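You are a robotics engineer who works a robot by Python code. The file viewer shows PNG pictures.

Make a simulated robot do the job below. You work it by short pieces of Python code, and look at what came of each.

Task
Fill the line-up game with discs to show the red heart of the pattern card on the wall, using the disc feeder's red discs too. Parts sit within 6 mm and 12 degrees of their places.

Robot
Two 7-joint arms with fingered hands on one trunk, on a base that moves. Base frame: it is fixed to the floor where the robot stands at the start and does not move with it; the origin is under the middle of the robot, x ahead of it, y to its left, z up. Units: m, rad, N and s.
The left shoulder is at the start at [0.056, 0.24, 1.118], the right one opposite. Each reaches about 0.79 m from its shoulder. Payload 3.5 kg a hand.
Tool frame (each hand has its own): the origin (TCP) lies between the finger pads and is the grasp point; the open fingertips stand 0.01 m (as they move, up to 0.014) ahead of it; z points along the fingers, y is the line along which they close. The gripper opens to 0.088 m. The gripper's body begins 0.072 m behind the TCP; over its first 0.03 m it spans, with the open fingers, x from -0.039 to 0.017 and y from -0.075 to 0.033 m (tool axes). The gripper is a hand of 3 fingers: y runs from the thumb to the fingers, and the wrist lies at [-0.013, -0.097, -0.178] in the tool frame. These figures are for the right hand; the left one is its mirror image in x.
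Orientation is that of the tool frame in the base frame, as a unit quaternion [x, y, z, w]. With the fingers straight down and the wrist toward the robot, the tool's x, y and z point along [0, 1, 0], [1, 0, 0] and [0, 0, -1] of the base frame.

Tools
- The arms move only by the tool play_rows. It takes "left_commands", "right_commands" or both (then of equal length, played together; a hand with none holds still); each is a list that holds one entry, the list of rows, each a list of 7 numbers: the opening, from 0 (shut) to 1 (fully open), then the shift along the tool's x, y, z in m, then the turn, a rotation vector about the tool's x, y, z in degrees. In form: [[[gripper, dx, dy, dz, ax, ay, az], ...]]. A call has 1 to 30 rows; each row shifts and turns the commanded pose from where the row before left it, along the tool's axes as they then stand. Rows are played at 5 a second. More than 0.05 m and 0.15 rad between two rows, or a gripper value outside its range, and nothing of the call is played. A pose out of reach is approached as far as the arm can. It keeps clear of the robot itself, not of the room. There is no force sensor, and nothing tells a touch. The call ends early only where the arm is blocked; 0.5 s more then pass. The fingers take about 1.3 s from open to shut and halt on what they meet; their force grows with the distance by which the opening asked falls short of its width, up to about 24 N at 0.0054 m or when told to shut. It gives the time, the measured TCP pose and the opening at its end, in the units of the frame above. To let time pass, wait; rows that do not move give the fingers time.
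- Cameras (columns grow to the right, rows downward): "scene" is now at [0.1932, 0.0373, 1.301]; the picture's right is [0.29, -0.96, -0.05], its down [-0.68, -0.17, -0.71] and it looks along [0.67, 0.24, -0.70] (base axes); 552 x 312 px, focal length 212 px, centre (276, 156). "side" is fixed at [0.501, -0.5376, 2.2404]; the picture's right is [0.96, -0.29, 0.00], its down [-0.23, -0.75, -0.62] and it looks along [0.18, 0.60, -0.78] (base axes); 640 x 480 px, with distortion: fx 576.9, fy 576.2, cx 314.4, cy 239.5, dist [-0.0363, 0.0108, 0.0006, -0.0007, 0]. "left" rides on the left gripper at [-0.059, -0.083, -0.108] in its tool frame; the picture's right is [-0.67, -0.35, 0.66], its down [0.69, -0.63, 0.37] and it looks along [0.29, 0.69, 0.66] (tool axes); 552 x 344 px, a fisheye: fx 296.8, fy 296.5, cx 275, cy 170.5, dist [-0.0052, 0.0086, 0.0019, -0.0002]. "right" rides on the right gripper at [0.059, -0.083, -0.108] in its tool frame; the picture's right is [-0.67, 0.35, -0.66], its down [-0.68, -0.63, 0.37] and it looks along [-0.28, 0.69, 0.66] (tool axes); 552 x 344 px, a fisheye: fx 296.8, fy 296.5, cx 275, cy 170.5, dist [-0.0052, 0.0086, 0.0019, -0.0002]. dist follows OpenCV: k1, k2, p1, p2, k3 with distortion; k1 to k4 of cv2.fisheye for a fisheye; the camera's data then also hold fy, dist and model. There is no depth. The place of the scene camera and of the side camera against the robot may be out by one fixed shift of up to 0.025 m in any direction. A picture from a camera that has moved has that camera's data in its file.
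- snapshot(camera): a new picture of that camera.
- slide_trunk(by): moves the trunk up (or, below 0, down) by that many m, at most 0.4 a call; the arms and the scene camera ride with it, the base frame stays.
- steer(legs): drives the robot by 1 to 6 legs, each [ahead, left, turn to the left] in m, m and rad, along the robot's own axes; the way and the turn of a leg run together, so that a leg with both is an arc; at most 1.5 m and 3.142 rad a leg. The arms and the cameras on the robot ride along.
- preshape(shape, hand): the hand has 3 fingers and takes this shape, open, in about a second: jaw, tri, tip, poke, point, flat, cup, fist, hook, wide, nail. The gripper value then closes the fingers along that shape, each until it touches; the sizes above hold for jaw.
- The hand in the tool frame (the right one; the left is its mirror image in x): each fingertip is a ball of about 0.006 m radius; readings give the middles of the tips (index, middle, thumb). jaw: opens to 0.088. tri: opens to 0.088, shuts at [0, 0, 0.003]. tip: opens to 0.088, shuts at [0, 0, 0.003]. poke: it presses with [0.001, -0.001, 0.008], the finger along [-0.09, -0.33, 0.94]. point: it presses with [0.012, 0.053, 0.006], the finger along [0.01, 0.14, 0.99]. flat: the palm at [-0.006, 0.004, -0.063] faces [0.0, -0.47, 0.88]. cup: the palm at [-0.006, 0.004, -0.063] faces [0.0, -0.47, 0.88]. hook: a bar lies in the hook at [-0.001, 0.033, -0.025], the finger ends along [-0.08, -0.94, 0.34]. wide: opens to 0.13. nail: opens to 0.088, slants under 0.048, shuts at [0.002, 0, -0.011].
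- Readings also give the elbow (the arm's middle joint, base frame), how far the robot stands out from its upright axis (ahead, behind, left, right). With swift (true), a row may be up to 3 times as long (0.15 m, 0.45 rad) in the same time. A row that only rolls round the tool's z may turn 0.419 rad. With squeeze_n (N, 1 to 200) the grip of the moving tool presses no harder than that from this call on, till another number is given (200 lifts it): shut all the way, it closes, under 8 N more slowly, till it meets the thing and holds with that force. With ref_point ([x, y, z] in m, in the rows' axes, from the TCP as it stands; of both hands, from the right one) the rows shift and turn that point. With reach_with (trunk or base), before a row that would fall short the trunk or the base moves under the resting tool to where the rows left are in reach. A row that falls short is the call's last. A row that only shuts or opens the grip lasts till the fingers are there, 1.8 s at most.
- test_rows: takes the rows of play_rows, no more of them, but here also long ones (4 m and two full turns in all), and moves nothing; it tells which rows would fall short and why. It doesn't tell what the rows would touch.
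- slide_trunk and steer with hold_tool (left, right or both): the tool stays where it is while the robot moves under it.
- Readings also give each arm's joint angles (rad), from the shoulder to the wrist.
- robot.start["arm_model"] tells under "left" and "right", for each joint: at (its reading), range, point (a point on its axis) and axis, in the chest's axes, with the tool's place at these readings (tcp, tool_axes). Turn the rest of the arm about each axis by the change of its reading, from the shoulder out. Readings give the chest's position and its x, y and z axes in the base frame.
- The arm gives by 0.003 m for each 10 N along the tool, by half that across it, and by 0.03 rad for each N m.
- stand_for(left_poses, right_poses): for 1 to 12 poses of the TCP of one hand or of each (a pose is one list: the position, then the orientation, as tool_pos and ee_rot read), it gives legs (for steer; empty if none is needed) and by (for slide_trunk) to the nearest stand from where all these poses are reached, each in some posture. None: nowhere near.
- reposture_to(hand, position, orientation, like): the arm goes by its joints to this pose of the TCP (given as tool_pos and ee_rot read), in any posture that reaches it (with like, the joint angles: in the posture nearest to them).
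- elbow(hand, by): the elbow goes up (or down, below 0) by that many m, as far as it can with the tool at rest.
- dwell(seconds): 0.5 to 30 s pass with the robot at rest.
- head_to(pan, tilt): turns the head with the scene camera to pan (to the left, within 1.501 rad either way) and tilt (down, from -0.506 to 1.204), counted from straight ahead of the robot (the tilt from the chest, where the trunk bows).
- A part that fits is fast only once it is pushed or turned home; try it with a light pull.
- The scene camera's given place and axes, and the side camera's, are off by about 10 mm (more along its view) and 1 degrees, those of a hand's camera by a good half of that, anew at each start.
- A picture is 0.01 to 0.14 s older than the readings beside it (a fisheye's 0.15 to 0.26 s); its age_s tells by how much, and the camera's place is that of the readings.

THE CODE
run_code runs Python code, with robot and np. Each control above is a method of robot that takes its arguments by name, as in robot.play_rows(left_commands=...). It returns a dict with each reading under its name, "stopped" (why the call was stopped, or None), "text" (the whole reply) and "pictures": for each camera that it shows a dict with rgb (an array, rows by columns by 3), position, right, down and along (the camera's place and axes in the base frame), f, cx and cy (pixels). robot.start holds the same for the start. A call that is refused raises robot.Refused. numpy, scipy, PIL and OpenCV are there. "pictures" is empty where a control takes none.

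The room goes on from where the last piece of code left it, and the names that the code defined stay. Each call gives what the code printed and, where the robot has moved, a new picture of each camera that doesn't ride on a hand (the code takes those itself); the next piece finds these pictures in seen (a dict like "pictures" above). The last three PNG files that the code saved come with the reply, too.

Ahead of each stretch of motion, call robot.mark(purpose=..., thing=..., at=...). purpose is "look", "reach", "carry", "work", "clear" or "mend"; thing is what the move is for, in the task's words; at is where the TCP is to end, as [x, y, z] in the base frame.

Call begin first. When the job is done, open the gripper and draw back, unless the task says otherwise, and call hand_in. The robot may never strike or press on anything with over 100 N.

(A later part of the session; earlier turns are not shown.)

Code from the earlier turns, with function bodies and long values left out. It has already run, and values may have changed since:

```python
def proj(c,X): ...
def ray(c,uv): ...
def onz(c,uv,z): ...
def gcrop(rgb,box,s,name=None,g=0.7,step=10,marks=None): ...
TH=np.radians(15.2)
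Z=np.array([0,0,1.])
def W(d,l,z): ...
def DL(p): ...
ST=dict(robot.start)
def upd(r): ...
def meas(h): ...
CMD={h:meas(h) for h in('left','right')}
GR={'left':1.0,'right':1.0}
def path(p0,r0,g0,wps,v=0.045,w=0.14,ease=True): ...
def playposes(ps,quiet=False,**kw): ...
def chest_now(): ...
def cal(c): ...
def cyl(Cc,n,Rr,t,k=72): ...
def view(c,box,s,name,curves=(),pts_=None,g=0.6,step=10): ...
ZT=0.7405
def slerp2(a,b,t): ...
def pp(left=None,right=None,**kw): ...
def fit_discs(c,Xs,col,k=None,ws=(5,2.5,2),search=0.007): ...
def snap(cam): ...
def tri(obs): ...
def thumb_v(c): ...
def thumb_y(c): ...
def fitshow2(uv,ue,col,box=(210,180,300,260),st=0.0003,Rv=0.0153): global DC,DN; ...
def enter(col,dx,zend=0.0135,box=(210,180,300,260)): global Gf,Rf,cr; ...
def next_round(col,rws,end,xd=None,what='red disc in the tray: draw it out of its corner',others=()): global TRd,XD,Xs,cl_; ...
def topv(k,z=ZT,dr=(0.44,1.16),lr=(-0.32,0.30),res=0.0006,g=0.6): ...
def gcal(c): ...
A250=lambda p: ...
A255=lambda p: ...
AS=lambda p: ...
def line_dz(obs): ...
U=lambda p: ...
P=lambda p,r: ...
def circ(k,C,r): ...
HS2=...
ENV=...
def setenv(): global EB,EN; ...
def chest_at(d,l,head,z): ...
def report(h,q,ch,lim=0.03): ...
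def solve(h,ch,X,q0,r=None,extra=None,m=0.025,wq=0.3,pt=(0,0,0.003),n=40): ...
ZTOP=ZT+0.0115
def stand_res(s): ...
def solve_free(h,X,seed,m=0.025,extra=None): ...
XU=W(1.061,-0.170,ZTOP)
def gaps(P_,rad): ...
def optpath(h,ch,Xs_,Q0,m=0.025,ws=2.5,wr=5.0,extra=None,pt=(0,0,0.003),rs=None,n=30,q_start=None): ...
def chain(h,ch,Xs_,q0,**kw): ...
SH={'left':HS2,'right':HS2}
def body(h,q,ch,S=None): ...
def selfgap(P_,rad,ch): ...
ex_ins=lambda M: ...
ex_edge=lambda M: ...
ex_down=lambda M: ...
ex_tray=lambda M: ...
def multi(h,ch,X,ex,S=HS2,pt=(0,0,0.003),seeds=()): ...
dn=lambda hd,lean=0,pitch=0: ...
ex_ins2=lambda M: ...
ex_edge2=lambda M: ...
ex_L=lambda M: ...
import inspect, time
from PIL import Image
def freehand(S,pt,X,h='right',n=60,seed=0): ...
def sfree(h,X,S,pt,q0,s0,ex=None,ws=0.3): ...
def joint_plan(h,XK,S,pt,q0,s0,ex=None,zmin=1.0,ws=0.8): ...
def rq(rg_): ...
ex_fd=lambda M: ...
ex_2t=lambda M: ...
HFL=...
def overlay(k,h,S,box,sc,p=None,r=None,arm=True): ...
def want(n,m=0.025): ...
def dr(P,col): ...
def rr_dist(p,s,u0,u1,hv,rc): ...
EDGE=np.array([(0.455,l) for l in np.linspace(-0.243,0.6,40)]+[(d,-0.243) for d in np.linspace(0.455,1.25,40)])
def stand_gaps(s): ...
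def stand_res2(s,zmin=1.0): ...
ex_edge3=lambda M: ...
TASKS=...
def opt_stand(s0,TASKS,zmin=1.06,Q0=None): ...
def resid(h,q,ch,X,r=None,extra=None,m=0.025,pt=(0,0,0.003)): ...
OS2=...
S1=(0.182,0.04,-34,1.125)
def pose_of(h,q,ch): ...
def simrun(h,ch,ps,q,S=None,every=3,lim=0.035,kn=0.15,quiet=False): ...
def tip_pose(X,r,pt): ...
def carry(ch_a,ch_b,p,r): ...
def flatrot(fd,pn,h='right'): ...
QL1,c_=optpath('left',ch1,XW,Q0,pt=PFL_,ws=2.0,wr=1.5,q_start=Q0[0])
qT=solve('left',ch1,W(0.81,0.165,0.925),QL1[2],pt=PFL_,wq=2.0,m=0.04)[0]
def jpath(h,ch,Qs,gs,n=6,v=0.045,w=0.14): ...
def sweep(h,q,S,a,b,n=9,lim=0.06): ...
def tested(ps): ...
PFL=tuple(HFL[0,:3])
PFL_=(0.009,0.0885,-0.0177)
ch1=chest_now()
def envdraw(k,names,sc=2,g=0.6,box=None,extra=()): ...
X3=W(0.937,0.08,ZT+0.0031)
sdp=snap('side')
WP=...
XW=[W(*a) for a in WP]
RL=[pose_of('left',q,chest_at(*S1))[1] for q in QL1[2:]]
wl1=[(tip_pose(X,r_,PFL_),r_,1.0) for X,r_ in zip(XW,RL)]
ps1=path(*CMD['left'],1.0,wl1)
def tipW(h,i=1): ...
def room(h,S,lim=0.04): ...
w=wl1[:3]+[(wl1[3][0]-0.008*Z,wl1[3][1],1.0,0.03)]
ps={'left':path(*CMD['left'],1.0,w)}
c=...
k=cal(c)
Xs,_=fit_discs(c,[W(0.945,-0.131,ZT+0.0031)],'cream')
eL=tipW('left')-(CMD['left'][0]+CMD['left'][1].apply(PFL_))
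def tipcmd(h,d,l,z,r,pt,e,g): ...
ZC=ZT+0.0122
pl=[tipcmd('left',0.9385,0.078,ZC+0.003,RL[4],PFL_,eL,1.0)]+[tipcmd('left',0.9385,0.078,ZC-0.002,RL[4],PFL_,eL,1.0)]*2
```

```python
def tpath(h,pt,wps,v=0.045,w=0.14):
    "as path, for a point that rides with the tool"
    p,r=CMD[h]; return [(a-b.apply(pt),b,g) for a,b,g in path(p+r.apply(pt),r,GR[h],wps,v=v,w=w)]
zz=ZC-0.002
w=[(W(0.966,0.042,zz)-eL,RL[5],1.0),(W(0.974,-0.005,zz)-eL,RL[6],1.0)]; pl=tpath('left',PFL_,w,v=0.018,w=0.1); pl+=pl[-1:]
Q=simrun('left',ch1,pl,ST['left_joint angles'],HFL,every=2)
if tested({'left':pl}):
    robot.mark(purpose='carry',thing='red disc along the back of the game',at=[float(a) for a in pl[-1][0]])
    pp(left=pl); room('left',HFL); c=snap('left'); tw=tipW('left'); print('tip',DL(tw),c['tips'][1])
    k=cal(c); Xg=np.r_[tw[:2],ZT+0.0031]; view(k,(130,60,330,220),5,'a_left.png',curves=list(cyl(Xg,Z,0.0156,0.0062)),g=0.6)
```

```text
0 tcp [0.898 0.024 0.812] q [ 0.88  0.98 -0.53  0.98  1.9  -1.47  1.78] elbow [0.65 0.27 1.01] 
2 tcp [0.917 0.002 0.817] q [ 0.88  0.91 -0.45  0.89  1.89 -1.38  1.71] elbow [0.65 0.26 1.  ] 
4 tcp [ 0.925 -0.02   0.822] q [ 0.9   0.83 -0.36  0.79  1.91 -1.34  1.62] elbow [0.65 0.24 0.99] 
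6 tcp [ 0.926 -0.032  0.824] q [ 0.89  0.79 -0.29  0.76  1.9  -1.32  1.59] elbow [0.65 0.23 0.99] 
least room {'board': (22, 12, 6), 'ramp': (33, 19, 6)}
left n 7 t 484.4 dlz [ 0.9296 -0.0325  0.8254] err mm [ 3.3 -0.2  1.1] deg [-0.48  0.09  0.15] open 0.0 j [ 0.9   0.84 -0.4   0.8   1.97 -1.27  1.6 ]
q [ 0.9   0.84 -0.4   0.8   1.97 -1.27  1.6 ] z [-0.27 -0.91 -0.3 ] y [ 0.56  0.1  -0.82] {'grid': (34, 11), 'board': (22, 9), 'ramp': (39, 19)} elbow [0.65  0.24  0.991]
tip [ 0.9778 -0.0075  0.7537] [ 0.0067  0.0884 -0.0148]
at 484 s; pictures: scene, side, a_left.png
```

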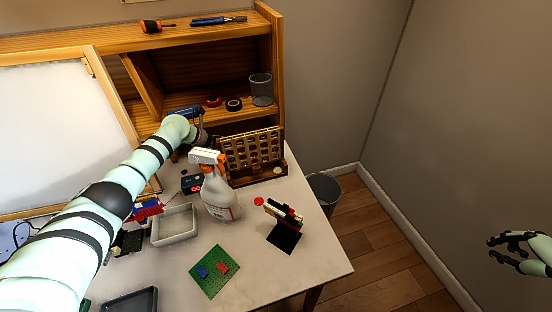

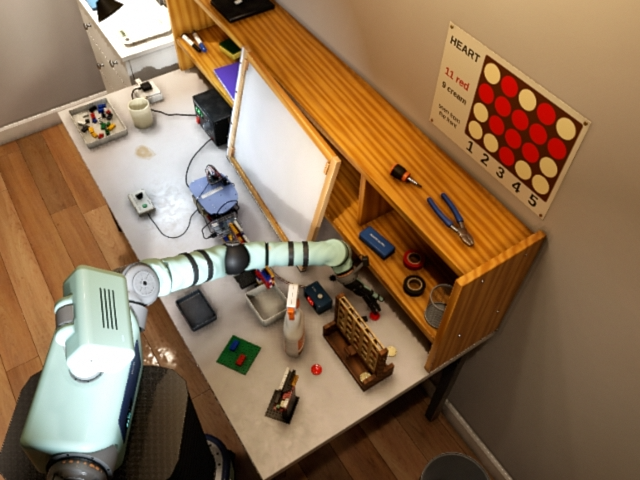

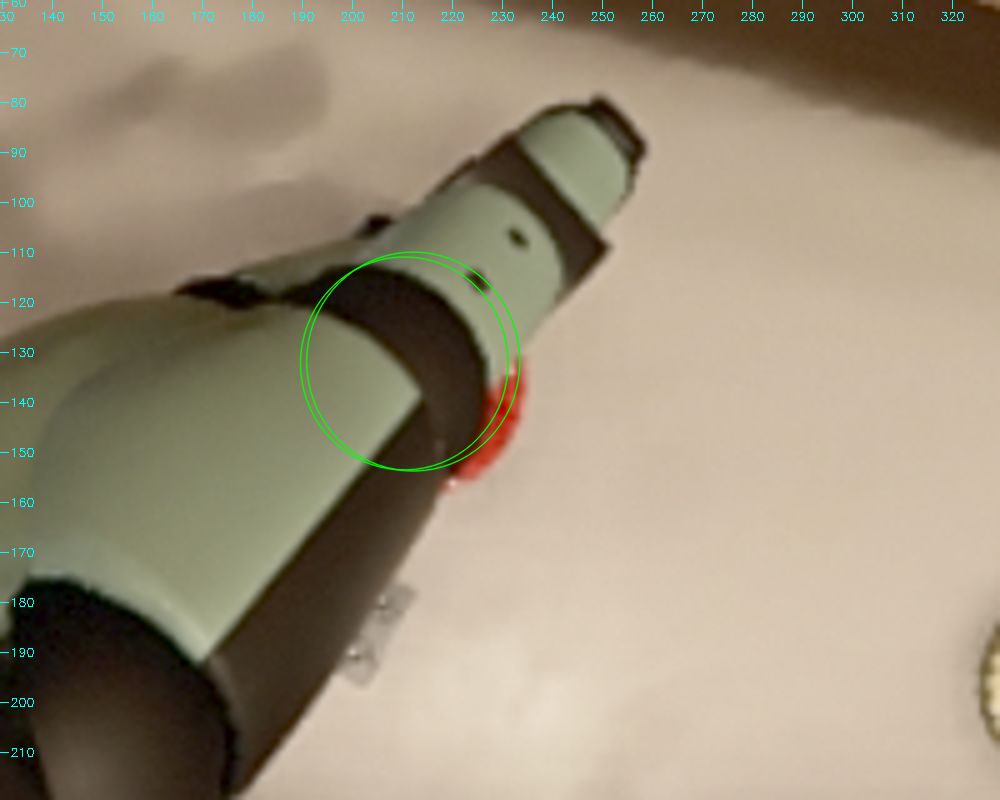

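```python
for kn in(0.15,0.05):
    w=[(W(0.968,-0.045,zz)-eL,slerp2(RL[6],RL[7],0.55),1.0),(W(0.961,-0.078,zz)-eL,RL[7],1.0)]; pl=tpath('left',PFL_,w,v=0.018,w=0.1)
    Q=simrun('left',ch1,[(p+W(0.002,0,0.001),a,b) for p,a,b in pl],ST['left_joint angles'],HFL,every=2,kn=kn)
```

```text
0 tcp [ 0.928 -0.044  0.827] q [ 0.92  0.79 -0.35  0.72  1.99 -1.27  1.55] elbow [0.65 0.22 0.99] 
2 tcp [ 0.926 -0.066  0.831] q [ 0.92  0.71 -0.25  0.67  1.99 -1.26  1.52] elbow [0.64 0.21 0.98] 
4 tcp [ 0.923 -0.088  0.834] q [ 0.92  0.64 -0.15  0.63  1.99 -1.25  1.48] elbow [0.64 0.19 0.97] 
least room {'grid': (17, 12, 4), 'board': (21, 12, 0), 'ramp': (24, 20, 4), 'bot2': (18, 20, 4), 'footL': (30, 10, 4)}
0 tcp [ 0.928 -0.044  0.827] q [ 0.92  0.79 -0.37  0.72  2.   -1.27  1.55] elbow [0.65 0.22 0.99] 
2 tcp [ 0.926 -0.066  0.831] q [ 0.93  0.73 -0.3   0.67  2.03 -1.24  1.51] elbow [0.65 0.21 0.98] 
4 tcp [ 0.923 -0.088  0.834] q [ 0.93  0.67 -0.24  0.63  2.06 -1.21  1.47] elbow [0.64 0.19 0.97] 
least room {'grid': (17, 12, 4), 'board': (21, 12, 0), 'ramp': (24, 20, 4), 'bot2': (21, 20, 4), 'footL': (30, 10, 4)}
at 484 s; pictures: none, as the robot has not moved
```

```python
w=[(W(0.969,-0.045,zz)-eL,slerp2(RL[6],RL[7],0.55),1.0),(W(0.963,-0.078,zz)-eL,RL[7],1.0)]; pl=tpath('left',PFL_,w,v=0.018,w=0.1); pl+=pl[-1:]
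if tested({'left':pl}):
    robot.mark(purpose='carry',thing='red disc along the back of the game',at=[float(a) for a in pl[-1][0]])
    pp(left=pl); room('left',HFL); c=snap('left'); tw=tipW('left'); print('tip',DL(tw),c['tips'][1])
    k=cal(c); Xg=np.r_[tw[:2],ZT+0.0031]; view(k,(130,60,330,260),4,'a_left.png',curves=list(cyl(Xg,Z,0.0156,0.0062)),g=0.6)
```

```text
left n 6 t 486.1 dlz [ 0.9249 -0.088   0.8336] err mm [ 2.1 -0.4  0.8] deg [-0.52  0.09  0.37] open 0.0 j [ 0.92  0.69 -0.29  0.68  2.08 -1.18  1.48]
q [ 0.92  0.69 -0.29  0.68  2.08 -1.18  1.48] z [-0.22 -0.97 -0.03] y [ 0.5  -0.09 -0.86] {'grid': (15, 12), 'footL': (34, 10), 'board': (29, 15), 'ramp': (25, 20), 'bot2': (22, 19)} elbow [0.644 0.202 0.973]
tip [ 0.9616 -0.0816  0.7547] [ 0.01    0.0858 -0.0125]
at 486 s; pictures: scene, side, a_left.png
```

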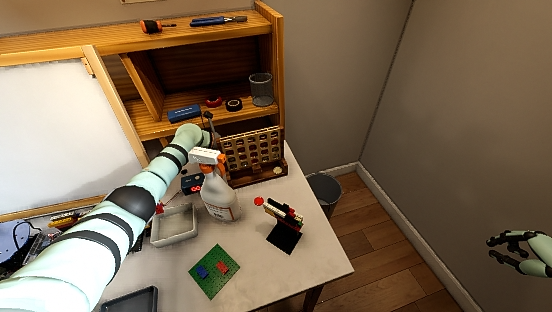

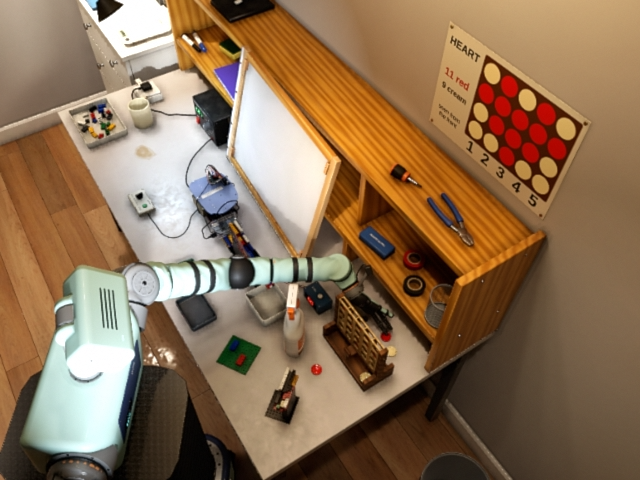

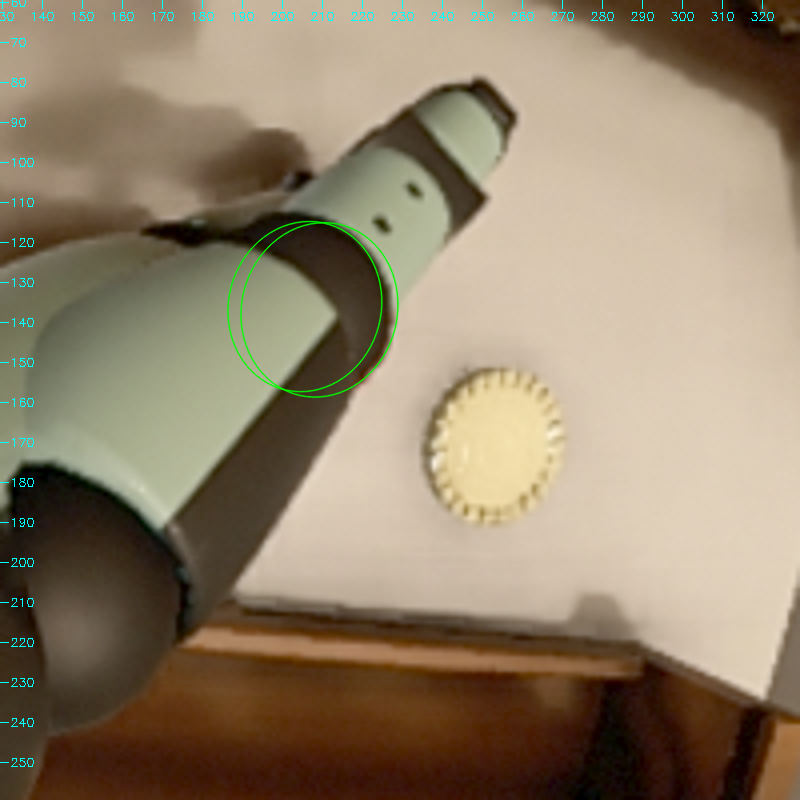

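```python
rTv=pose_of('left',qT,chest_at(*S1))[1]
w=[(W(0.964,-0.074,0.763),RL[7],1.0,0.015),(W(0.967,-0.005,0.77),RL[6],1.0,0.03),(W(0.955,0.05,0.785),RL[5],1.0),(W(0.927,0.09,0.825),RL[2],1.0),(W(0.885,0.12,0.88),RL[1],1.0),(W(0.80,0.185,0.945),rTv,1.0)]
plo=tpath('left',PFL_,w); Q=simrun('left',ch1,plo,ST['left_joint angles'],HFL,every=2,kn=0.05); qLT=Q[-1]
S2=(0.232,-0.345,42,1.124); Sm=(0.175,-0.20,12,1.124); Sa=(0.182,0.042,-33.5,1.124)
for a,b in((Sa,Sm),(Sm,S2)):
    sweep('left',qLT,HFL,a,b,7); 
for a,b in((Sa,Sm),(Sm,S2)): sweep('right',np.array(ST['right_joint angles']),HS2,a,b,4)
s2=snap('scene'); gcrop(s2['rgb'],(270,230,390,312),8,'a_2.png',g=0.5)
```

```text
0 tcp [ 0.924 -0.084  0.845] q [ 0.93  0.71 -0.28  0.69  2.07 -1.21  1.52] elbow [0.64 0.2  0.98] 
2 tcp [ 0.921 -0.036  0.842] q [ 0.88  0.85 -0.36  0.87  1.96 -1.29  1.66] elbow [0.65 0.24 0.99] 
4 tcp [0.9   0.017 0.852] q [ 0.83  1.03 -0.44  1.11  1.91 -1.45  1.84] elbow [0.65 0.29 1.02] 
6 tcp [0.868 0.042 0.865] q [ 0.78  1.16 -0.49  1.37  1.84 -1.53  1.9 ] elbow [0.64 0.32 1.04] 
8 tcp [0.813 0.079 0.906] q [ 0.65  1.41 -0.43  1.77  1.82 -1.53  1.98] elbow [0.62 0.38 1.09] 
10 tcp [0.759 0.117 0.959] q [ 0.54  1.71 -0.35  1.98  2.06 -1.54  2.09] elbow [0.59 0.41 1.17] 
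11 tcp [0.73  0.139 0.979] q [ 0.41  1.97 -0.3   2.07  2.2  -1.37  2.02] elbow [0.56 0.42 1.23] 
least room {'grid': (20, 12, 0), 'board': (20, 8, 3), 'ramp': (29, 20, 0), 'bot2': (27, 19, 0), 'canvas': (31, 17, 4)}
[  0.18   0.04 -33.5    1.12] {'ramp': (45, 0), 'bot2': (50, 8)} [0.14 0.04 0.64 0.63]
[  0.18   0.   -25.92   1.12] {'ramp': (42, 0)} [0.12 0.05 0.62 0.59]
[  0.18  -0.04 -18.33   1.12] {'ramp': (42, 0)} [0.1  0.06 0.59 0.55]
[  0.18  -0.08 -10.75   1.12] {'ramp': (54, 0)} [0.08 0.08 0.56 0.51]
[ 0.18 -0.12 -3.17  1.12] {} [0.07 0.09 0.53 0.47]
[ 0.18 -0.16  4.42  1.12] {} [0.07 0.1  0.5  0.43]
[ 0.18 -0.2  12.    1.12] {} [0.07 0.09 0.48 0.39]
[ 0.18 -0.2  12.    1.12] {} [0.07 0.09 0.48 0.39]
[ 0.18 -0.22 17.    1.12] {} [0.06 0.08 0.46 0.37]
[ 0.19 -0.25 22.    1.12] {} [0.05 0.07 0.44 0.34]
[ 0.2  -0.27 27.    1.12] {} [0.05 0.06 0.42 0.32]
[ 0.21 -0.3  32.    1.12] {} [0.04 0.06 0.41 0.29]
[ 0.22 -0.32 37.    1.12] {} [0.04 0.06 0.39 0.27]
[ 0.23 -0.34 42.    1.12] {} [0.04 0.06 0.38 0.25]
[  0.18   0.04 -33.5    1.12] {} [0.14 0.04 0.64 0.63]
[  0.18  -0.04 -18.33   1.12] {} [0.1  0.06 0.59 0.55]
[ 0.18 -0.12 -3.17  1.12] {} [0.07 0.09 0.53 0.47]
[ 0.18 -0.2  12.    1.12] {} [0.07 0.09 0.48 0.39]
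[ 0.18 -0.2  12.    1.12] {} [0.07 0.09 0.48 0.39]
[ 0.19 -0.25 22.    1.12] {} [0.05 0.07 0.44 0.34]
[ 0.21 -0.3  32.    1.12] {} [0.04 0.06 0.41 0.29]
[ 0.23 -0.34 42.    1.12] {} [0.04 0.06 0.38 0.25]
at 486 s; pictures: a_2.png
```

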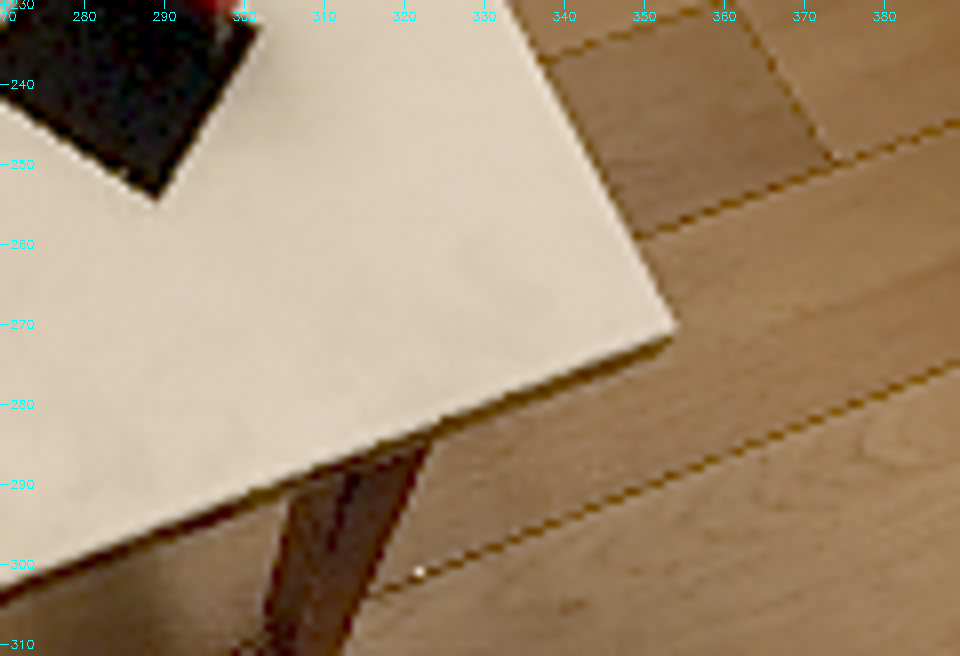

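```python
if tested({'left':plo}):
    robot.mark(purpose='clear',thing='red disc behind the game',at=[float(a) for a in plo[-1][0]])
    pp(left=plo); room('left',HFL)
k=cal(s2)
for uv in((305.5,292),(302.5,308),(323.5,284.5),(312,310)):
    d_=DL(ray(k,np.array([uv],float))[0]); o=DL(k['position']); print(uv,[(o+d_*(dd-o[0])/d_[0]).round(3).tolist() for dd in(0.49,0.53)])
print(DL(onz(k,np.array([[354.5,270]]),ZT)[0]))
cr_=snap('right'); s2=snap('scene')
def floorv(k): return topv(k,z=0.0,dr=(-0.3,1.3),lr=(-1.1,0.1),res=0.003,g=0.6)
sdp=snap('side'); Image.fromarray(np.hstack([floorv(cal(x)) for x in(cr_,s2,sdp)])).save('a_2.png'); gcrop(cr_['rgb'],(0,0,552,344),1.5,'a_right.png',step=0)
```

```text
left n 12 t 489.6 dlz [0.7309 0.1382 0.977 ] err mm [ 1.2 -0.7 -2.1] deg [ 0.02 -0.12 -0.26] open 0.0 j [ 0.5   1.96 -0.39  2.08  2.19 -1.39  2.04]
q [ 0.5   1.96 -0.39  2.08  2.19 -1.39  2.04] z [-0.39 -0.4  -0.83] y [ 0.77  0.36 -0.53] {} elbow [0.56  0.418 1.228]
(305.5, 292) [[0.49, -0.131, 0.556], [0.53, -0.161, 0.338]]
(302.5, 308) [[0.49, -0.133, 0.299], [0.53, -0.164, 0.01]]
(323.5, 284.5) [[0.49, -0.191, 0.564], [0.53, -0.238, 0.349]]
(312, 310) [[0.49, -0.186, 0.156], [0.53, -0.232, -0.174]]
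Traceback (most recent call last):
  File "code383", line 7, in <module>
    print(DL(onz(k,np.array([[354.5,270]]),ZT)[0]))
          ~~^^^^^^^^^^^^^^^^^^^^^^^^^^^^^^^^^^^^^^
  File "code8", line 7, in DL
    def DL(p): p=np.array(p); return np.array([p@N,p@L,p[2]])
                                               ~^~
ValueError: matmul: Input operand 0 does not have enough dimensions (has 0, gufunc core with signature (n?,k),(k,m?)->(n?,m?) requires 1)
at 490 s; pictures: scene, side
```

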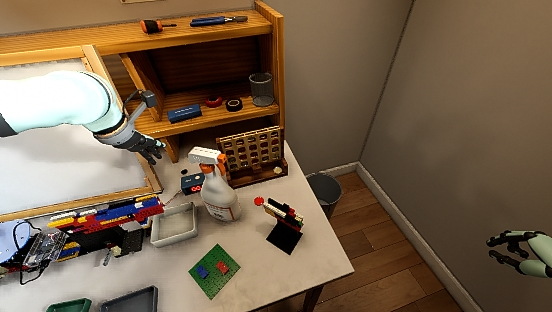

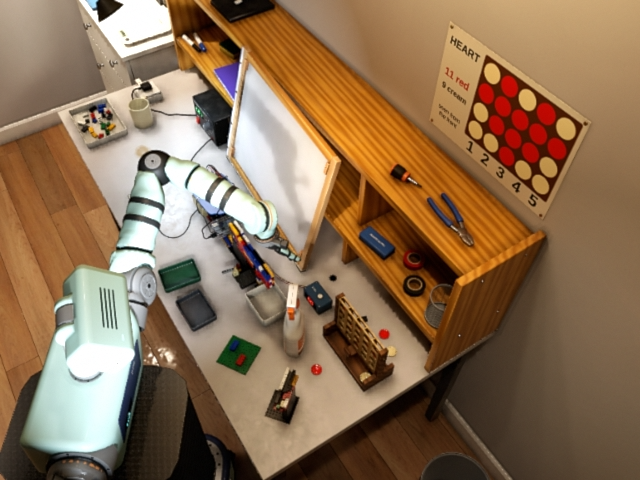

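```python
cr_=snap('right'); s2=snap('scene')
def floorv(k): return topv(k,z=0.0,dr=(-0.3,1.3),lr=(-1.1,0.1),res=0.003,g=0.6)
sdp=snap('side'); Image.fromarray(np.hstack([floorv(cal(x)) for x in(cr_,s2,sdp)])).save('a_2.png'); gcrop(cr_['rgb'],(0,0,552,344),1.5,'a_right.png',step=0)
```

```text
at 490 s; pictures: a_2.png, a_right.png
```

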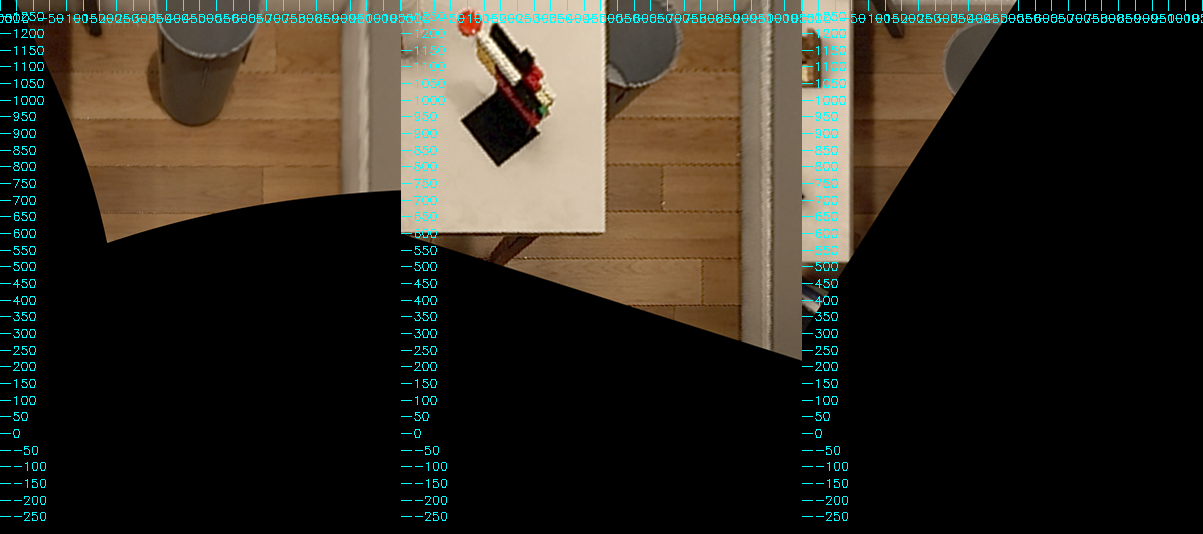

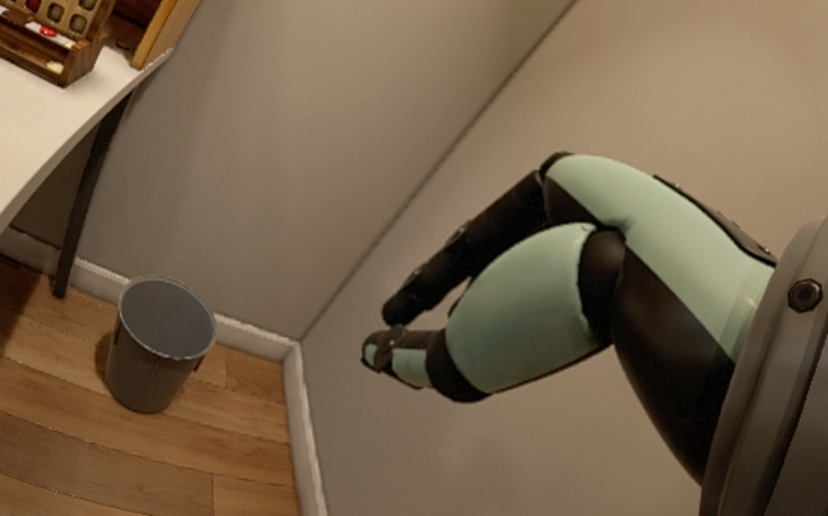

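```python
robot.mark(purpose='look',thing='floor beside the table',at=[float(a) for a in W(0.15,-0.45,0.0)])
r=upd(robot.head_to(pan=-0.75,tilt=1.0)); s2=snap('scene'); Image.fromarray(floorv(cal(s2))).save('a_2.png')
```

```text
at 491 s; pictures: scene, side, a_2.png
```

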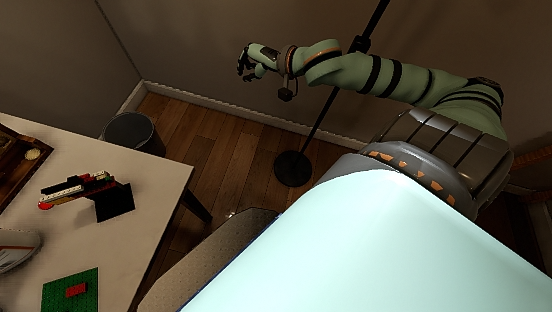

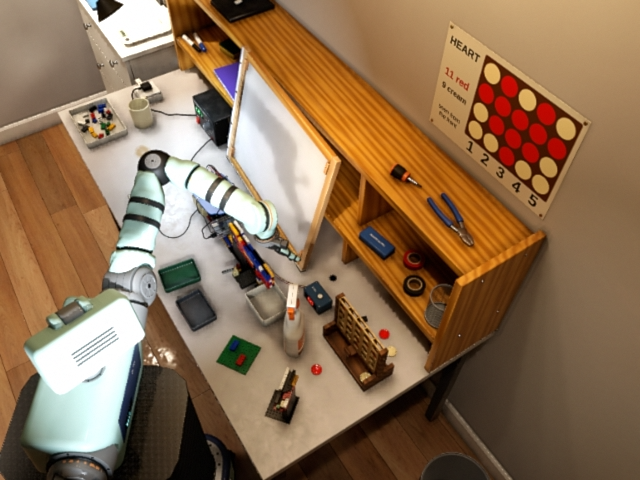

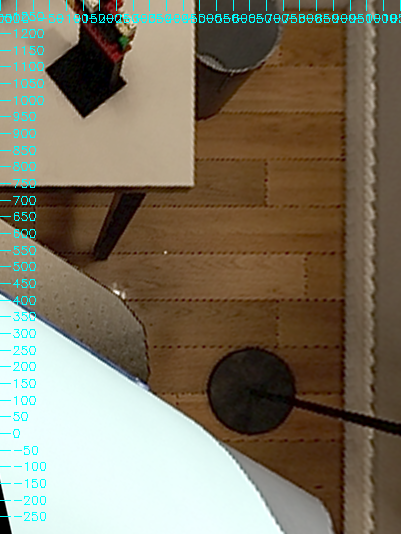

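```python
kS=cal(s2); Image.fromarray(topv(kS,z=0.0,dr=(-0.1,0.7),lr=(-0.95,-0.1),res=0.001,g=0.5)).save('a_2.png'); gcrop(s2['rgb'],(140,0,552,312),3,'a_3.png',g=0.5,step=50); print(DL(kS['position']))
```

```text
[ 0.2696 -0.0743  1.2978]
at 491 s; pictures: a_2.png, a_3.png
```

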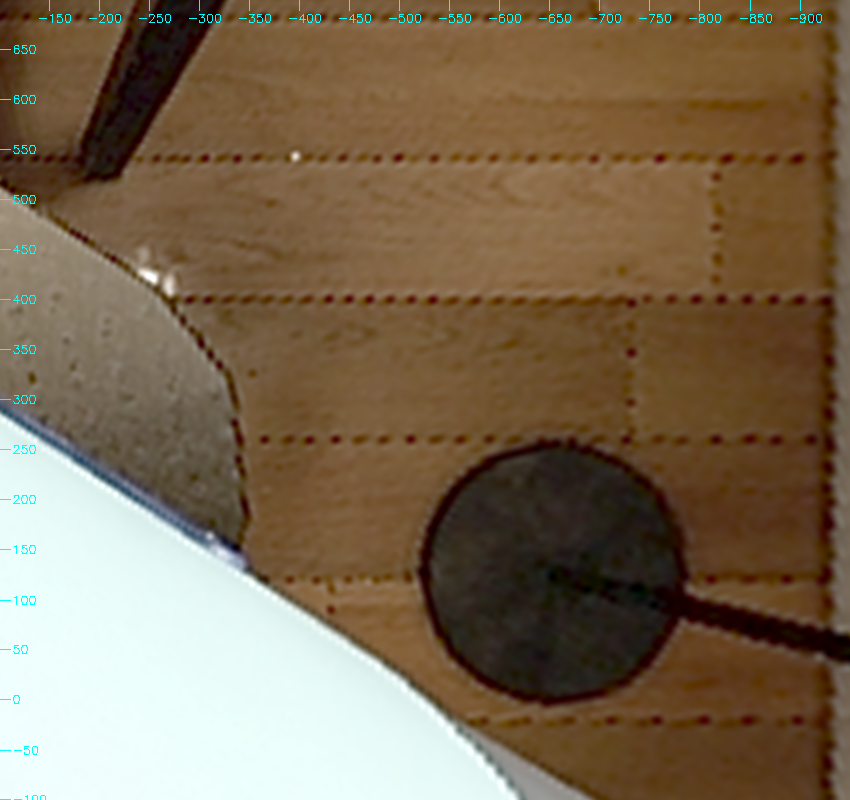

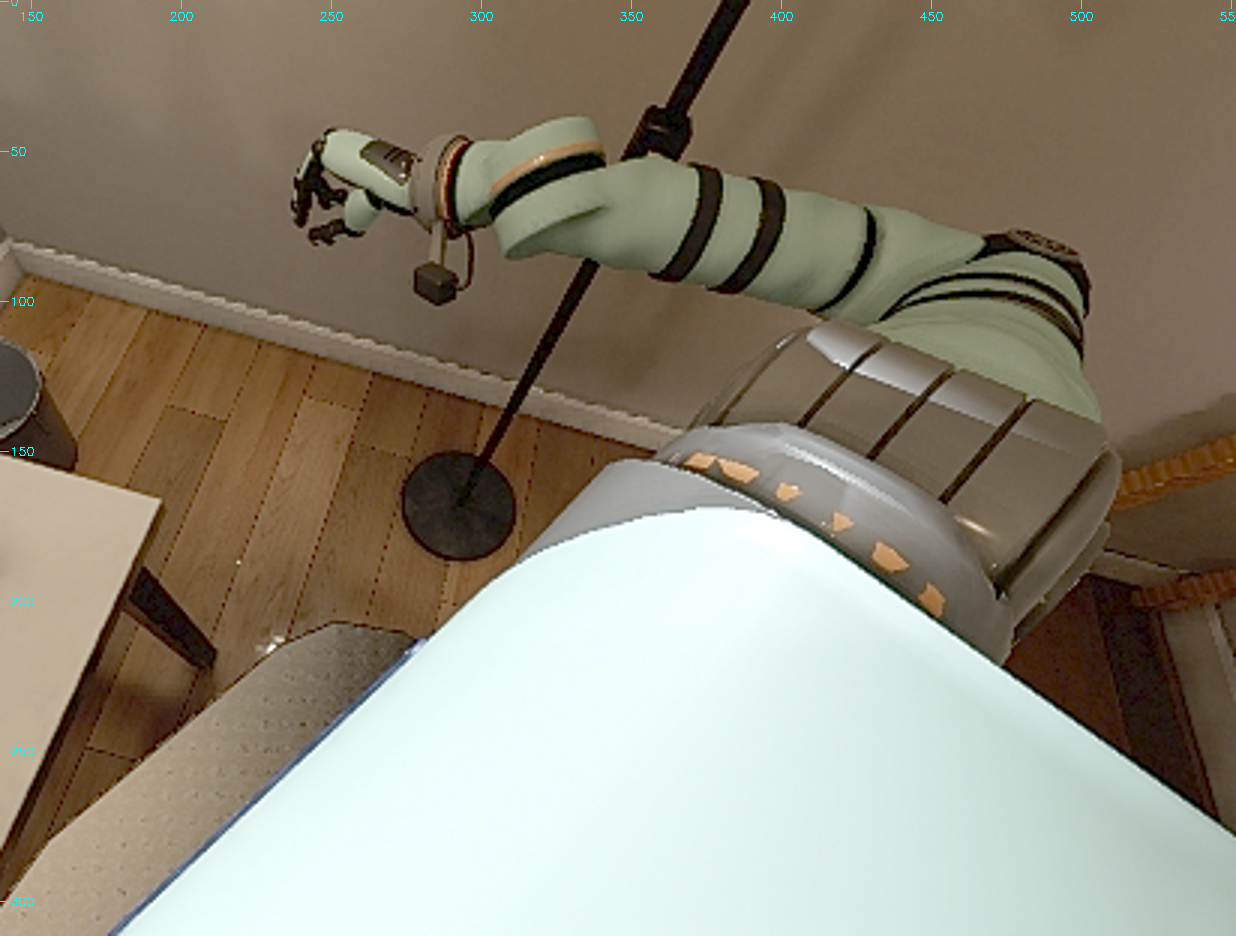

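```python
ENV['pole']=[[0.105,0.15],[-0.675,-0.63],[0,2.3]]; setenv(); INF=np.array([0.029 if n.startswith('bot') else 0 for n in EN])
def stand_gaps(s):
    s=np.array(s,float); b=lambda p:rr_dist(p,s,-0.26,0.235,0.24,0.07)[0]
    return np.array([b([0.535,-0.202])-0.026,rr_dist(EDGE,s,-0.22,0.175,0.2,0.05).min(),b([0.128,-0.652])-0.13])
def stand_res2(s,zmin=1.0): return np.r_[np.maximum(0,0.035-stand_gaps(s)),max(0,zmin-s[3]),max(0,s[3]-1.25)]/0.002
TASKS['red3']=(W(0.96,-0.086,ZTOP),HFL,PFL,None,TASKS['red3'][4]); TASKS['under']=(XU,HFL,PFL,None,TASKS['under'][4])
TASKS['cream3']=(W(0.946,-0.135,ZTOP),HFL,PFL,None,TASKS['red3'][4]); Q0=OS2[1][0].copy(); Q0[3]=Q0[4]
t0=time.time(); OS3=[opt_stand(s0,TASKS,Q0=Q0,zmin=zm) for s0,zm in(((0.22,-0.24,0.1,1.1),1.1),((0.22,-0.25,0.3,1.1),1.1),((0.22,-0.25,0.45,1.1),1.1),((0.22,-0.25,0.3,1.05),1.03))]; print(time.time()-t0)
```

```text
cost 12.3 stand [ 0.17  -0.166  0.377  1.1  ] [0.035 0.045 0.035]
  red2 q [ 1.11  1.11 -1.16  1.72  1.83 -1.68 -2.71] z [-0.01  0.54 -0.84] y [ 0.01 -0.84 -0.54] {'table': (19, 3)}
  edgeF q [-0.28  1.03  0.09  1.68  2.25 -0.98  1.99] z [ 0.06  1.   -0.03] y [-0.   -0.03 -1.  ] {}
  edgeB q [ 0.45  0.87  0.2   0.79  2.07 -1.38  2.06] z [ 0.28  0.96 -0.03] y [-0.01 -0.03 -1.  ] {}
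  cream3 q [ 0.77  0.96 -0.18  0.8   2.25 -1.59  1.41] z [-0.5   0.84 -0.2 ] y [ 0.55  0.13 -0.83] {'footR': (20, 3)}
  red3 q [ 0.81  0.88 -0.2   0.76  2.24 -1.37  1.45] z [-0.34  0.94 -0.05] y [ 0.51  0.14 -0.85] {}
  under q [ 0.58  0.84 -0.17  1.05  1.27 -0.45  1.53] z [ 0.22  0.93 -0.28] y [ 0.86 -0.32 -0.4 ] {'grid': (19, 13), 'footR': (19, 11), 'panel': (8, 10)}
  ins1 q [ 1.1   1.03 -0.54  1.69  1.28 -1.8   1.9 ] z [ 0.04  0.28 -0.96] y [1.   0.05 0.06] {}
  ins5 q [ 0.59  1.38 -0.14  1.92  1.41 -1.58  1.72] z [ 0.04  0.28 -0.96] y [1.   0.05 0.06] {}
cost 18.3 stand [ 0.189 -0.18   0.278  1.109] [0.035 0.036 0.035]
  red2 q [ 1.18  0.69 -1.04  1.25  2.15 -1.8  -1.55] z [ 0.26  0.18 -0.95] y [-0.96 -0.08 -0.28] {'tower': (15, 6)}
  edgeF q [-0.01  0.94 -0.11  1.71  1.99 -1.    2.21] z [ 0.11  0.99 -0.03] y [-0.   -0.03 -1.  ] {}
  edgeB q [ 0.64  0.72  0.05  0.79  1.91 -1.31  2.1 ] z [ 0.31  0.95 -0.03] y [-0.01 -0.03 -1.  ] {}
  cream3 q [ 0.83  0.74 -0.26  0.79  2.28 -1.14  2.01] z [0.22 0.94 0.24] y [ 0.07  0.23 -0.97] {'footR': (17, 5), 'panel': (21, 8)}
  red3 q [ 1.    0.78 -0.73  0.7   2.49 -0.68  2.71] z [0.79 0.61 0.05] y [-0.36  0.52 -0.77] {'table': (14, 4), 'grid': (20, 12), 'footR': (20, 10), 'panel': (21, 15)}
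  under q [ 1.41  0.87 -2.06  0.9   1.9   0.37  1.8 ] z [ 0.24  0.94 -0.25] y [ 0.86 -0.32 -0.4 ] {'grid': (19, 13), 'footR': (19, 11), 'panel': (8, 10)}
  ins1 q [ 1.13  0.54 -0.36  1.54  1.01 -1.9   1.72] z [ 0.04  0.32 -0.94] y [1.   0.05 0.06] {}
  ins5 q [ 0.92  1.07 -0.4   1.84  1.32 -1.74  1.74] z [ 0.04  0.28 -0.96] y [1.   0.05 0.06] {}
cost 15.5 stand [ 0.192 -0.181  0.273  1.1  ] [0.035 0.035 0.035]
  red2 q [ 0.92  0.82 -0.81  1.59  1.73 -1.25 -0.72] z [ 0.26  0.06 -0.96] y [-0.54  0.84 -0.1 ] {'bot0': (19, 5)}
  edgeF q [ 0.42  1.09 -0.48  1.32  2.54 -1.52  1.82] z [-0.46  0.89 -0.03] y [ 0.01 -0.03 -1.  ] {}
  edgeB q [ 0.72  0.73  0.03  0.7   1.97 -1.43  2.05] z [ 0.21  0.98 -0.03] y [-0.01 -0.03 -1.  ] {}
  cream3 q [ 1.05  0.73 -0.36  0.74  2.01 -1.55  1.73] z [-0.38  0.89 -0.24] y [ 0.44 -0.05 -0.89] {'grid': (21, 11)}
  red3 q [ 1.05  0.67 -0.38  0.64  2.16 -1.33  1.47] z [-0.32  0.95 -0.05] y [ 0.5   0.13 -0.86] {}
  under q [ 0.86  0.75 -0.57  0.96  1.15 -0.36  1.72] z [ 0.22  0.93 -0.29] y [ 0.86 -0.32 -0.39] {'grid': (19, 13), 'footR': (20, 11), 'panel': (7, 10)}
  ins1 q [ 1.09  0.15  0.08  1.56  0.67 -2.02  1.39] z [ 0.04  0.36 -0.93] y [1.   0.05 0.06] {}
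  ins5 q [ 0.95  1.06 -0.39  1.86  1.34 -1.78  1.75] z [ 0.04  0.29 -0.96] y [1.   0.05 0.06] {}
cost 38.7 stand [ 0.206 -0.19   0.224  1.072] [0.039 0.035 0.035]
  red2 q [ 0.56  0.64 -0.45  1.71  1.71 -0.8  -0.78] z [ 0.13  0.54 -0.83] y [-0.05  0.84  0.54] {'table': (16, 8)}
  edgeF q [ 0.13  0.99 -0.18  1.83  1.99 -1.07  2.34] z [ 0.04  1.   -0.03] y [-0.   -0.03 -1.  ] {}
  edgeB q [ 0.81  0.71 -0.05  0.8   1.99 -1.52  2.14] z [ 0.13  0.99 -0.03] y [-0.   -0.03 -1.  ] {}
  cream3 q [ 1.01  0.72 -0.35  0.91  2.14 -1.46  1.55] z [-0.43  0.9  -0.1 ] y [ 0.54  0.17 -0.83] {'footR': (18, 5)}
  red3 q [ 1.14  0.68 -0.56  0.78  2.23 -1.25  1.51] z [-0.35  0.94 -0.04] y [ 0.52  0.15 -0.84] {}
  under q [ 1.28  0.92 -1.37  1.09  0.76 -0.65  0.68] z [ 0.42 -0.3  -0.85] y [0.68 0.73 0.08] {'table': (7, 4), 'grid': (14, 15), 'footR': (14, 15), 'panel': (0, 5)}
  ins1 q [ 1.48  0.66 -0.78  1.49  1.28 -1.82  1.94] z [ 0.04  0.29 -0.96] y [1.   0.05 0.06] {}
  ins5 q [ 1.2   1.05 -0.58  1.85  1.43 -1.8   1.85] z [ 0.04  0.28 -0.96] y [1.   0.05 0.06] {}
18.464799642562866
at 491 s; pictures: none, as the robot has not moved
```

```python
print(robot.start['stands out'],ST['stands out'])
def stand_res2(s,zmin=1.0): return np.r_[np.maximum(0,np.array([0.04,0.04,0.05])-stand_gaps(s)),max(0,zmin-s[3]),max(0,s[3]-1.25)]/0.002
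Q0=OS3[0][0].copy(); Q0[0]=OS3[2][0][0]
OS4=[opt_stand(s0,TASKS,Q0=Q0,zmin=zm) for s0,zm in(((0.175,-0.15,0.35,1.1),1.124),((0.175,-0.15,0.35,1.1),1.09))]
```

```text
[0.468, 0.258, 0.609, 0.313] [0.471, 0.257, 0.593, 0.604]
cost 12.8 stand [ 0.167 -0.149  0.409  1.124] [0.04  0.045 0.05 ]
  red2 q [ 0.64  1.16 -0.72  1.67  1.86 -1.12 -0.89] z [ 0.27  0.02 -0.96] y [-0.6   0.79 -0.15] {'bot0': (17, 5)}
  edgeF q [-0.36  0.96  0.14  1.59  2.29 -1.    1.89] z [ 0.09  1.   -0.03] y [-0.   -0.03 -1.  ] {}
  edgeB q [ 0.32  0.86  0.27  0.78  2.05 -1.26  2.02] z [ 0.38  0.92 -0.03] y [-0.01 -0.03 -1.  ] {}
  cream3 q [ 0.6   0.96 -0.08  0.78  2.31 -1.49  1.35] z [-0.39  0.91 -0.1 ] y [ 0.53  0.13 -0.84] {'footR': (17, 3)}
  red3 q [ 0.74  0.9  -0.17  0.67  2.28 -1.39  1.39] z [-0.32  0.94 -0.05] y [ 0.5   0.12 -0.86] {}
  under q [ 0.49  0.82 -0.06  0.96  1.48 -0.44  1.24] z [ 0.22  0.93 -0.28] y [ 0.86 -0.32 -0.4 ] {'grid': (19, 13), 'footR': (19, 11), 'panel': (7, 10)}
  ins1 q [ 0.94  1.13 -0.5   1.74  1.25 -1.7   1.89] z [ 0.04  0.28 -0.96] y [1.   0.05 0.06] {}
  ins5 q [ 0.32  1.45 -0.01  1.93  1.36 -1.44  1.67] z [ 0.04  0.27 -0.96] y [1.   0.05 0.06] {}
cost 12.1 stand [ 0.166 -0.153  0.367  1.09 ] [0.04  0.049 0.05 ]
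  red2 q [ 0.8   1.12 -0.73  1.67  1.95 -1.27 -0.86] z [ 0.25  0.02 -0.97] y [-0.64  0.75 -0.15] {'bot0': (18, 5)}
  edgeF q [-0.28  1.06  0.12  1.67  2.3  -1.03  1.98] z [ 0.05  1.   -0.03] y [-0.   -0.03 -1.  ] {}
  edgeB q [ 0.46  0.89  0.2   0.79  2.09 -1.41  2.08] z [ 0.29  0.96 -0.03] y [-0.01 -0.03 -1.  ] {}
  cream3 q [ 0.78  0.97 -0.17  0.81  2.28 -1.61  1.42] z [-0.48  0.86 -0.18] y [ 0.55  0.14 -0.82] {'footR': (19, 3)}
  red3 q [ 0.83  0.9  -0.2   0.76  2.27 -1.41  1.46] z [-0.35  0.94 -0.05] y [ 0.51  0.15 -0.85] {}
  under q [ 0.59  0.87 -0.17  1.07  1.32 -0.47  1.51] z [ 0.22  0.93 -0.27] y [ 0.86 -0.32 -0.4 ] {'grid': (19, 13), 'footR': (19, 11), 'panel': (8, 10)}
  ins1 q [ 1.12  1.06 -0.53  1.7   1.32 -1.8   1.89] z [ 0.04  0.28 -0.96] y [1.   0.05 0.06] {}
  ins5 q [ 0.59  1.41 -0.11  1.91  1.45 -1.58  1.68] z [ 0.04  0.28 -0.96] y [1.   0.05 0.06] {}
at 491 s; pictures: none, as the robot has not moved
```

```python
S2=(0.167,-0.15,39,1.124); Sm=(0.165,-0.02,10,1.124)
for a,b in((Sa,Sm),(Sm,S2)): sweep('left',np.array(ST['left_joint angles']),HFL,a,b,5,lim=0.1)
for a,b in((Sa,Sm),(Sm,S2)): sweep('right',np.array(ST['right_joint angles']),HS2,a,b,6,lim=0.14)
print(DL(pose_of('right',np.array(ST['right_joint angles']),chest_at(*S2))[0]))
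```

```text
[  0.18   0.04 -33.5    1.12] {'ramp': (45, 0), 'canvas': (89, 0), 'bot0': (94, 8), 'bot1': (71, 8), 'bot2': (48, 8)} [0.17 0.04 0.27]
[  0.18   0.03 -22.62   1.12] {'ramp': (43, 0)} [0.16 0.05 0.28]
[  0.17   0.01 -11.75   1.12] {'ramp': (55, 0)} [0.14 0.08 0.29]
[ 0.17 -0.   -0.88  1.12] {} [0.11 0.11 0.28]
[ 0.16 -0.02 10.    1.12] {} [0.09 0.09 0.25]
[ 0.16 -0.02 10.    1.12] {} [0.09 0.09 0.25]
[ 0.17 -0.05 17.25  1.12] {} [0.07 0.08 0.19]
[ 0.17 -0.08 24.5   1.12] {} [0.06 0.06 0.14]
[ 0.17 -0.12 31.75  1.12] {} [0.05 0.05 0.09]
[ 0.17 -0.15 39.    1.12] {} [0.04 0.05 0.05]
[  0.18   0.04 -33.5    1.12] {} [0.17 0.04 0.27]
[  0.18   0.03 -24.8    1.12] {'pole': (137, 21)} [0.16 0.05 0.28]
[  0.18   0.02 -16.1    1.12] {'pole': (85, 22)} [0.15 0.07 0.29]
[ 0.17  0.   -7.4   1.12] {'pole': (54, 22)} [0.13 0.09 0.29]
[ 0.17 -0.01  1.3   1.12] {'pole': (63, 22)} [0.1  0.11 0.27]
[ 0.16 -0.02 10.    1.12] {'tower': (92, 0), 'pole': (119, 22)} [0.09 0.09 0.25]
[ 0.16 -0.02 10.    1.12] {'tower': (92, 0), 'pole': (119, 22)} [0.09 0.09 0.25]
[ 0.17 -0.05 15.8   1.12] {'tower': (72, 0)} [0.07 0.08 0.2 ]
[ 0.17 -0.07 21.6   1.12] {'tower': (54, 1)} [0.06 0.07 0.16]
[ 0.17 -0.1  27.4   1.12] {'grid': (134, 5), 'tower': (42, 1)} [0.05 0.06 0.12]
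[ 0.17 -0.12 33.2   1.12] {'grid': (128, 5), 'tower': (41, 1), 'bot0': (124, 3), 'nozzle': (125, 3)} [0.04 0.05 0.08]
[ 0.17 -0.15 39.    1.12] {'grid': (127, 5), 'tower': (41, 1), 'bot0': (97, 3), 'bot1': (118, 3), 'nozzle': (97, 3)} [0.04 0.05 0.05]
[ 0.6898 -0.1152  0.9131]
at 491 s; pictures: none, as the robot has not moved
```

```python
def drive2(stands):
    x,y,h=ST['robot x, y, heading']; p=np.array([x,y]); legs=[]
    for d,l,head in stands:
        g=W(d,l,0)[:2]-p; gh=TH+np.radians(head); dh=gh-h; a=h+dh/2; k=1 if abs(dh)<1e-6 else (dh/2)/np.sin(dh/2)
        legs.append([float(k*(g[0]*np.cos(a)+g[1]*np.sin(a))),float(k*(-g[0]*np.sin(a)+g[1]*np.cos(a))),float(dh)]); p=W(d,l,0)[:2]; h=gh
    r=upd(robot.steer(legs=legs))
    for hh in CMD: CMD[hh]=meas(hh)
    print(np.round(legs,3),r['stopped'],'now',DL(list(ST['robot x, y, heading'][:2])+[0]),np.degrees(ST['robot x, y, heading'][2]-TH),ST['clock']); return r
robot.mark(purpose='reach',thing='red disc in front of the game',at=[float(a) for a in W(0.69,-0.115,0.913)])
r=drive2([(0.172,0.03,7),S2[:3]])
r=upd(robot.head_to(pan=-0.62,tilt=0.55)); ch2=chest_now(); room('right',HS2,0.06); print(DL(ch2[0]))
```

```text
[[-0.007 -0.015  0.707]
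 [-0.076 -0.166  0.559]] None now [ 0.1662 -0.1489  0.    ] 39.74665255304594 495.6
q [-0.2   1.26  0.1   2.4   0.73 -0.71  1.12] z [ 0.15  0.45 -0.88] y [0.63 0.65 0.44] {'tower': (41, 1)} elbow [ 0.53  -0.53   1.028]
[ 0.1855 -0.1305  1.1238]
at 497 s; pictures: scene, side
```

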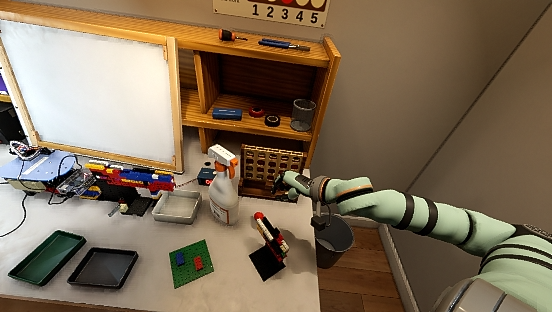

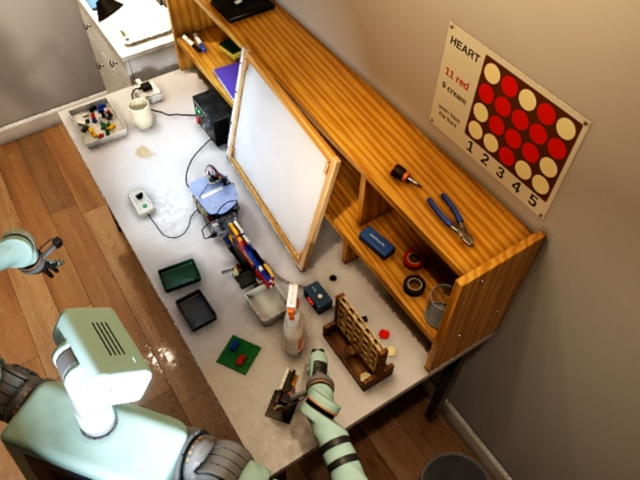

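```python
c=snap('right'); k=cal(c); X2=W(0.731,-0.063,ZT+0.0031)
edge=np.array([W(d,-0.243,ZT) for d in np.linspace(0.455,1.2,40)])
Image.fromarray(envdraw(k,['grid','footL','footR','tower','nozzle','panel'],2.4,extra=[cyl(X2,Z,0.0156,0.0062)[1],edge])).save('a_right.png')
Image.fromarray(topv(k,z=ZT+0.003,dr=(0.62,0.92),lr=(-0.3,0.06),res=0.0004)).save('a_2.png')
```

```text
at 497 s; pictures: a_right.png, a_2.png
```

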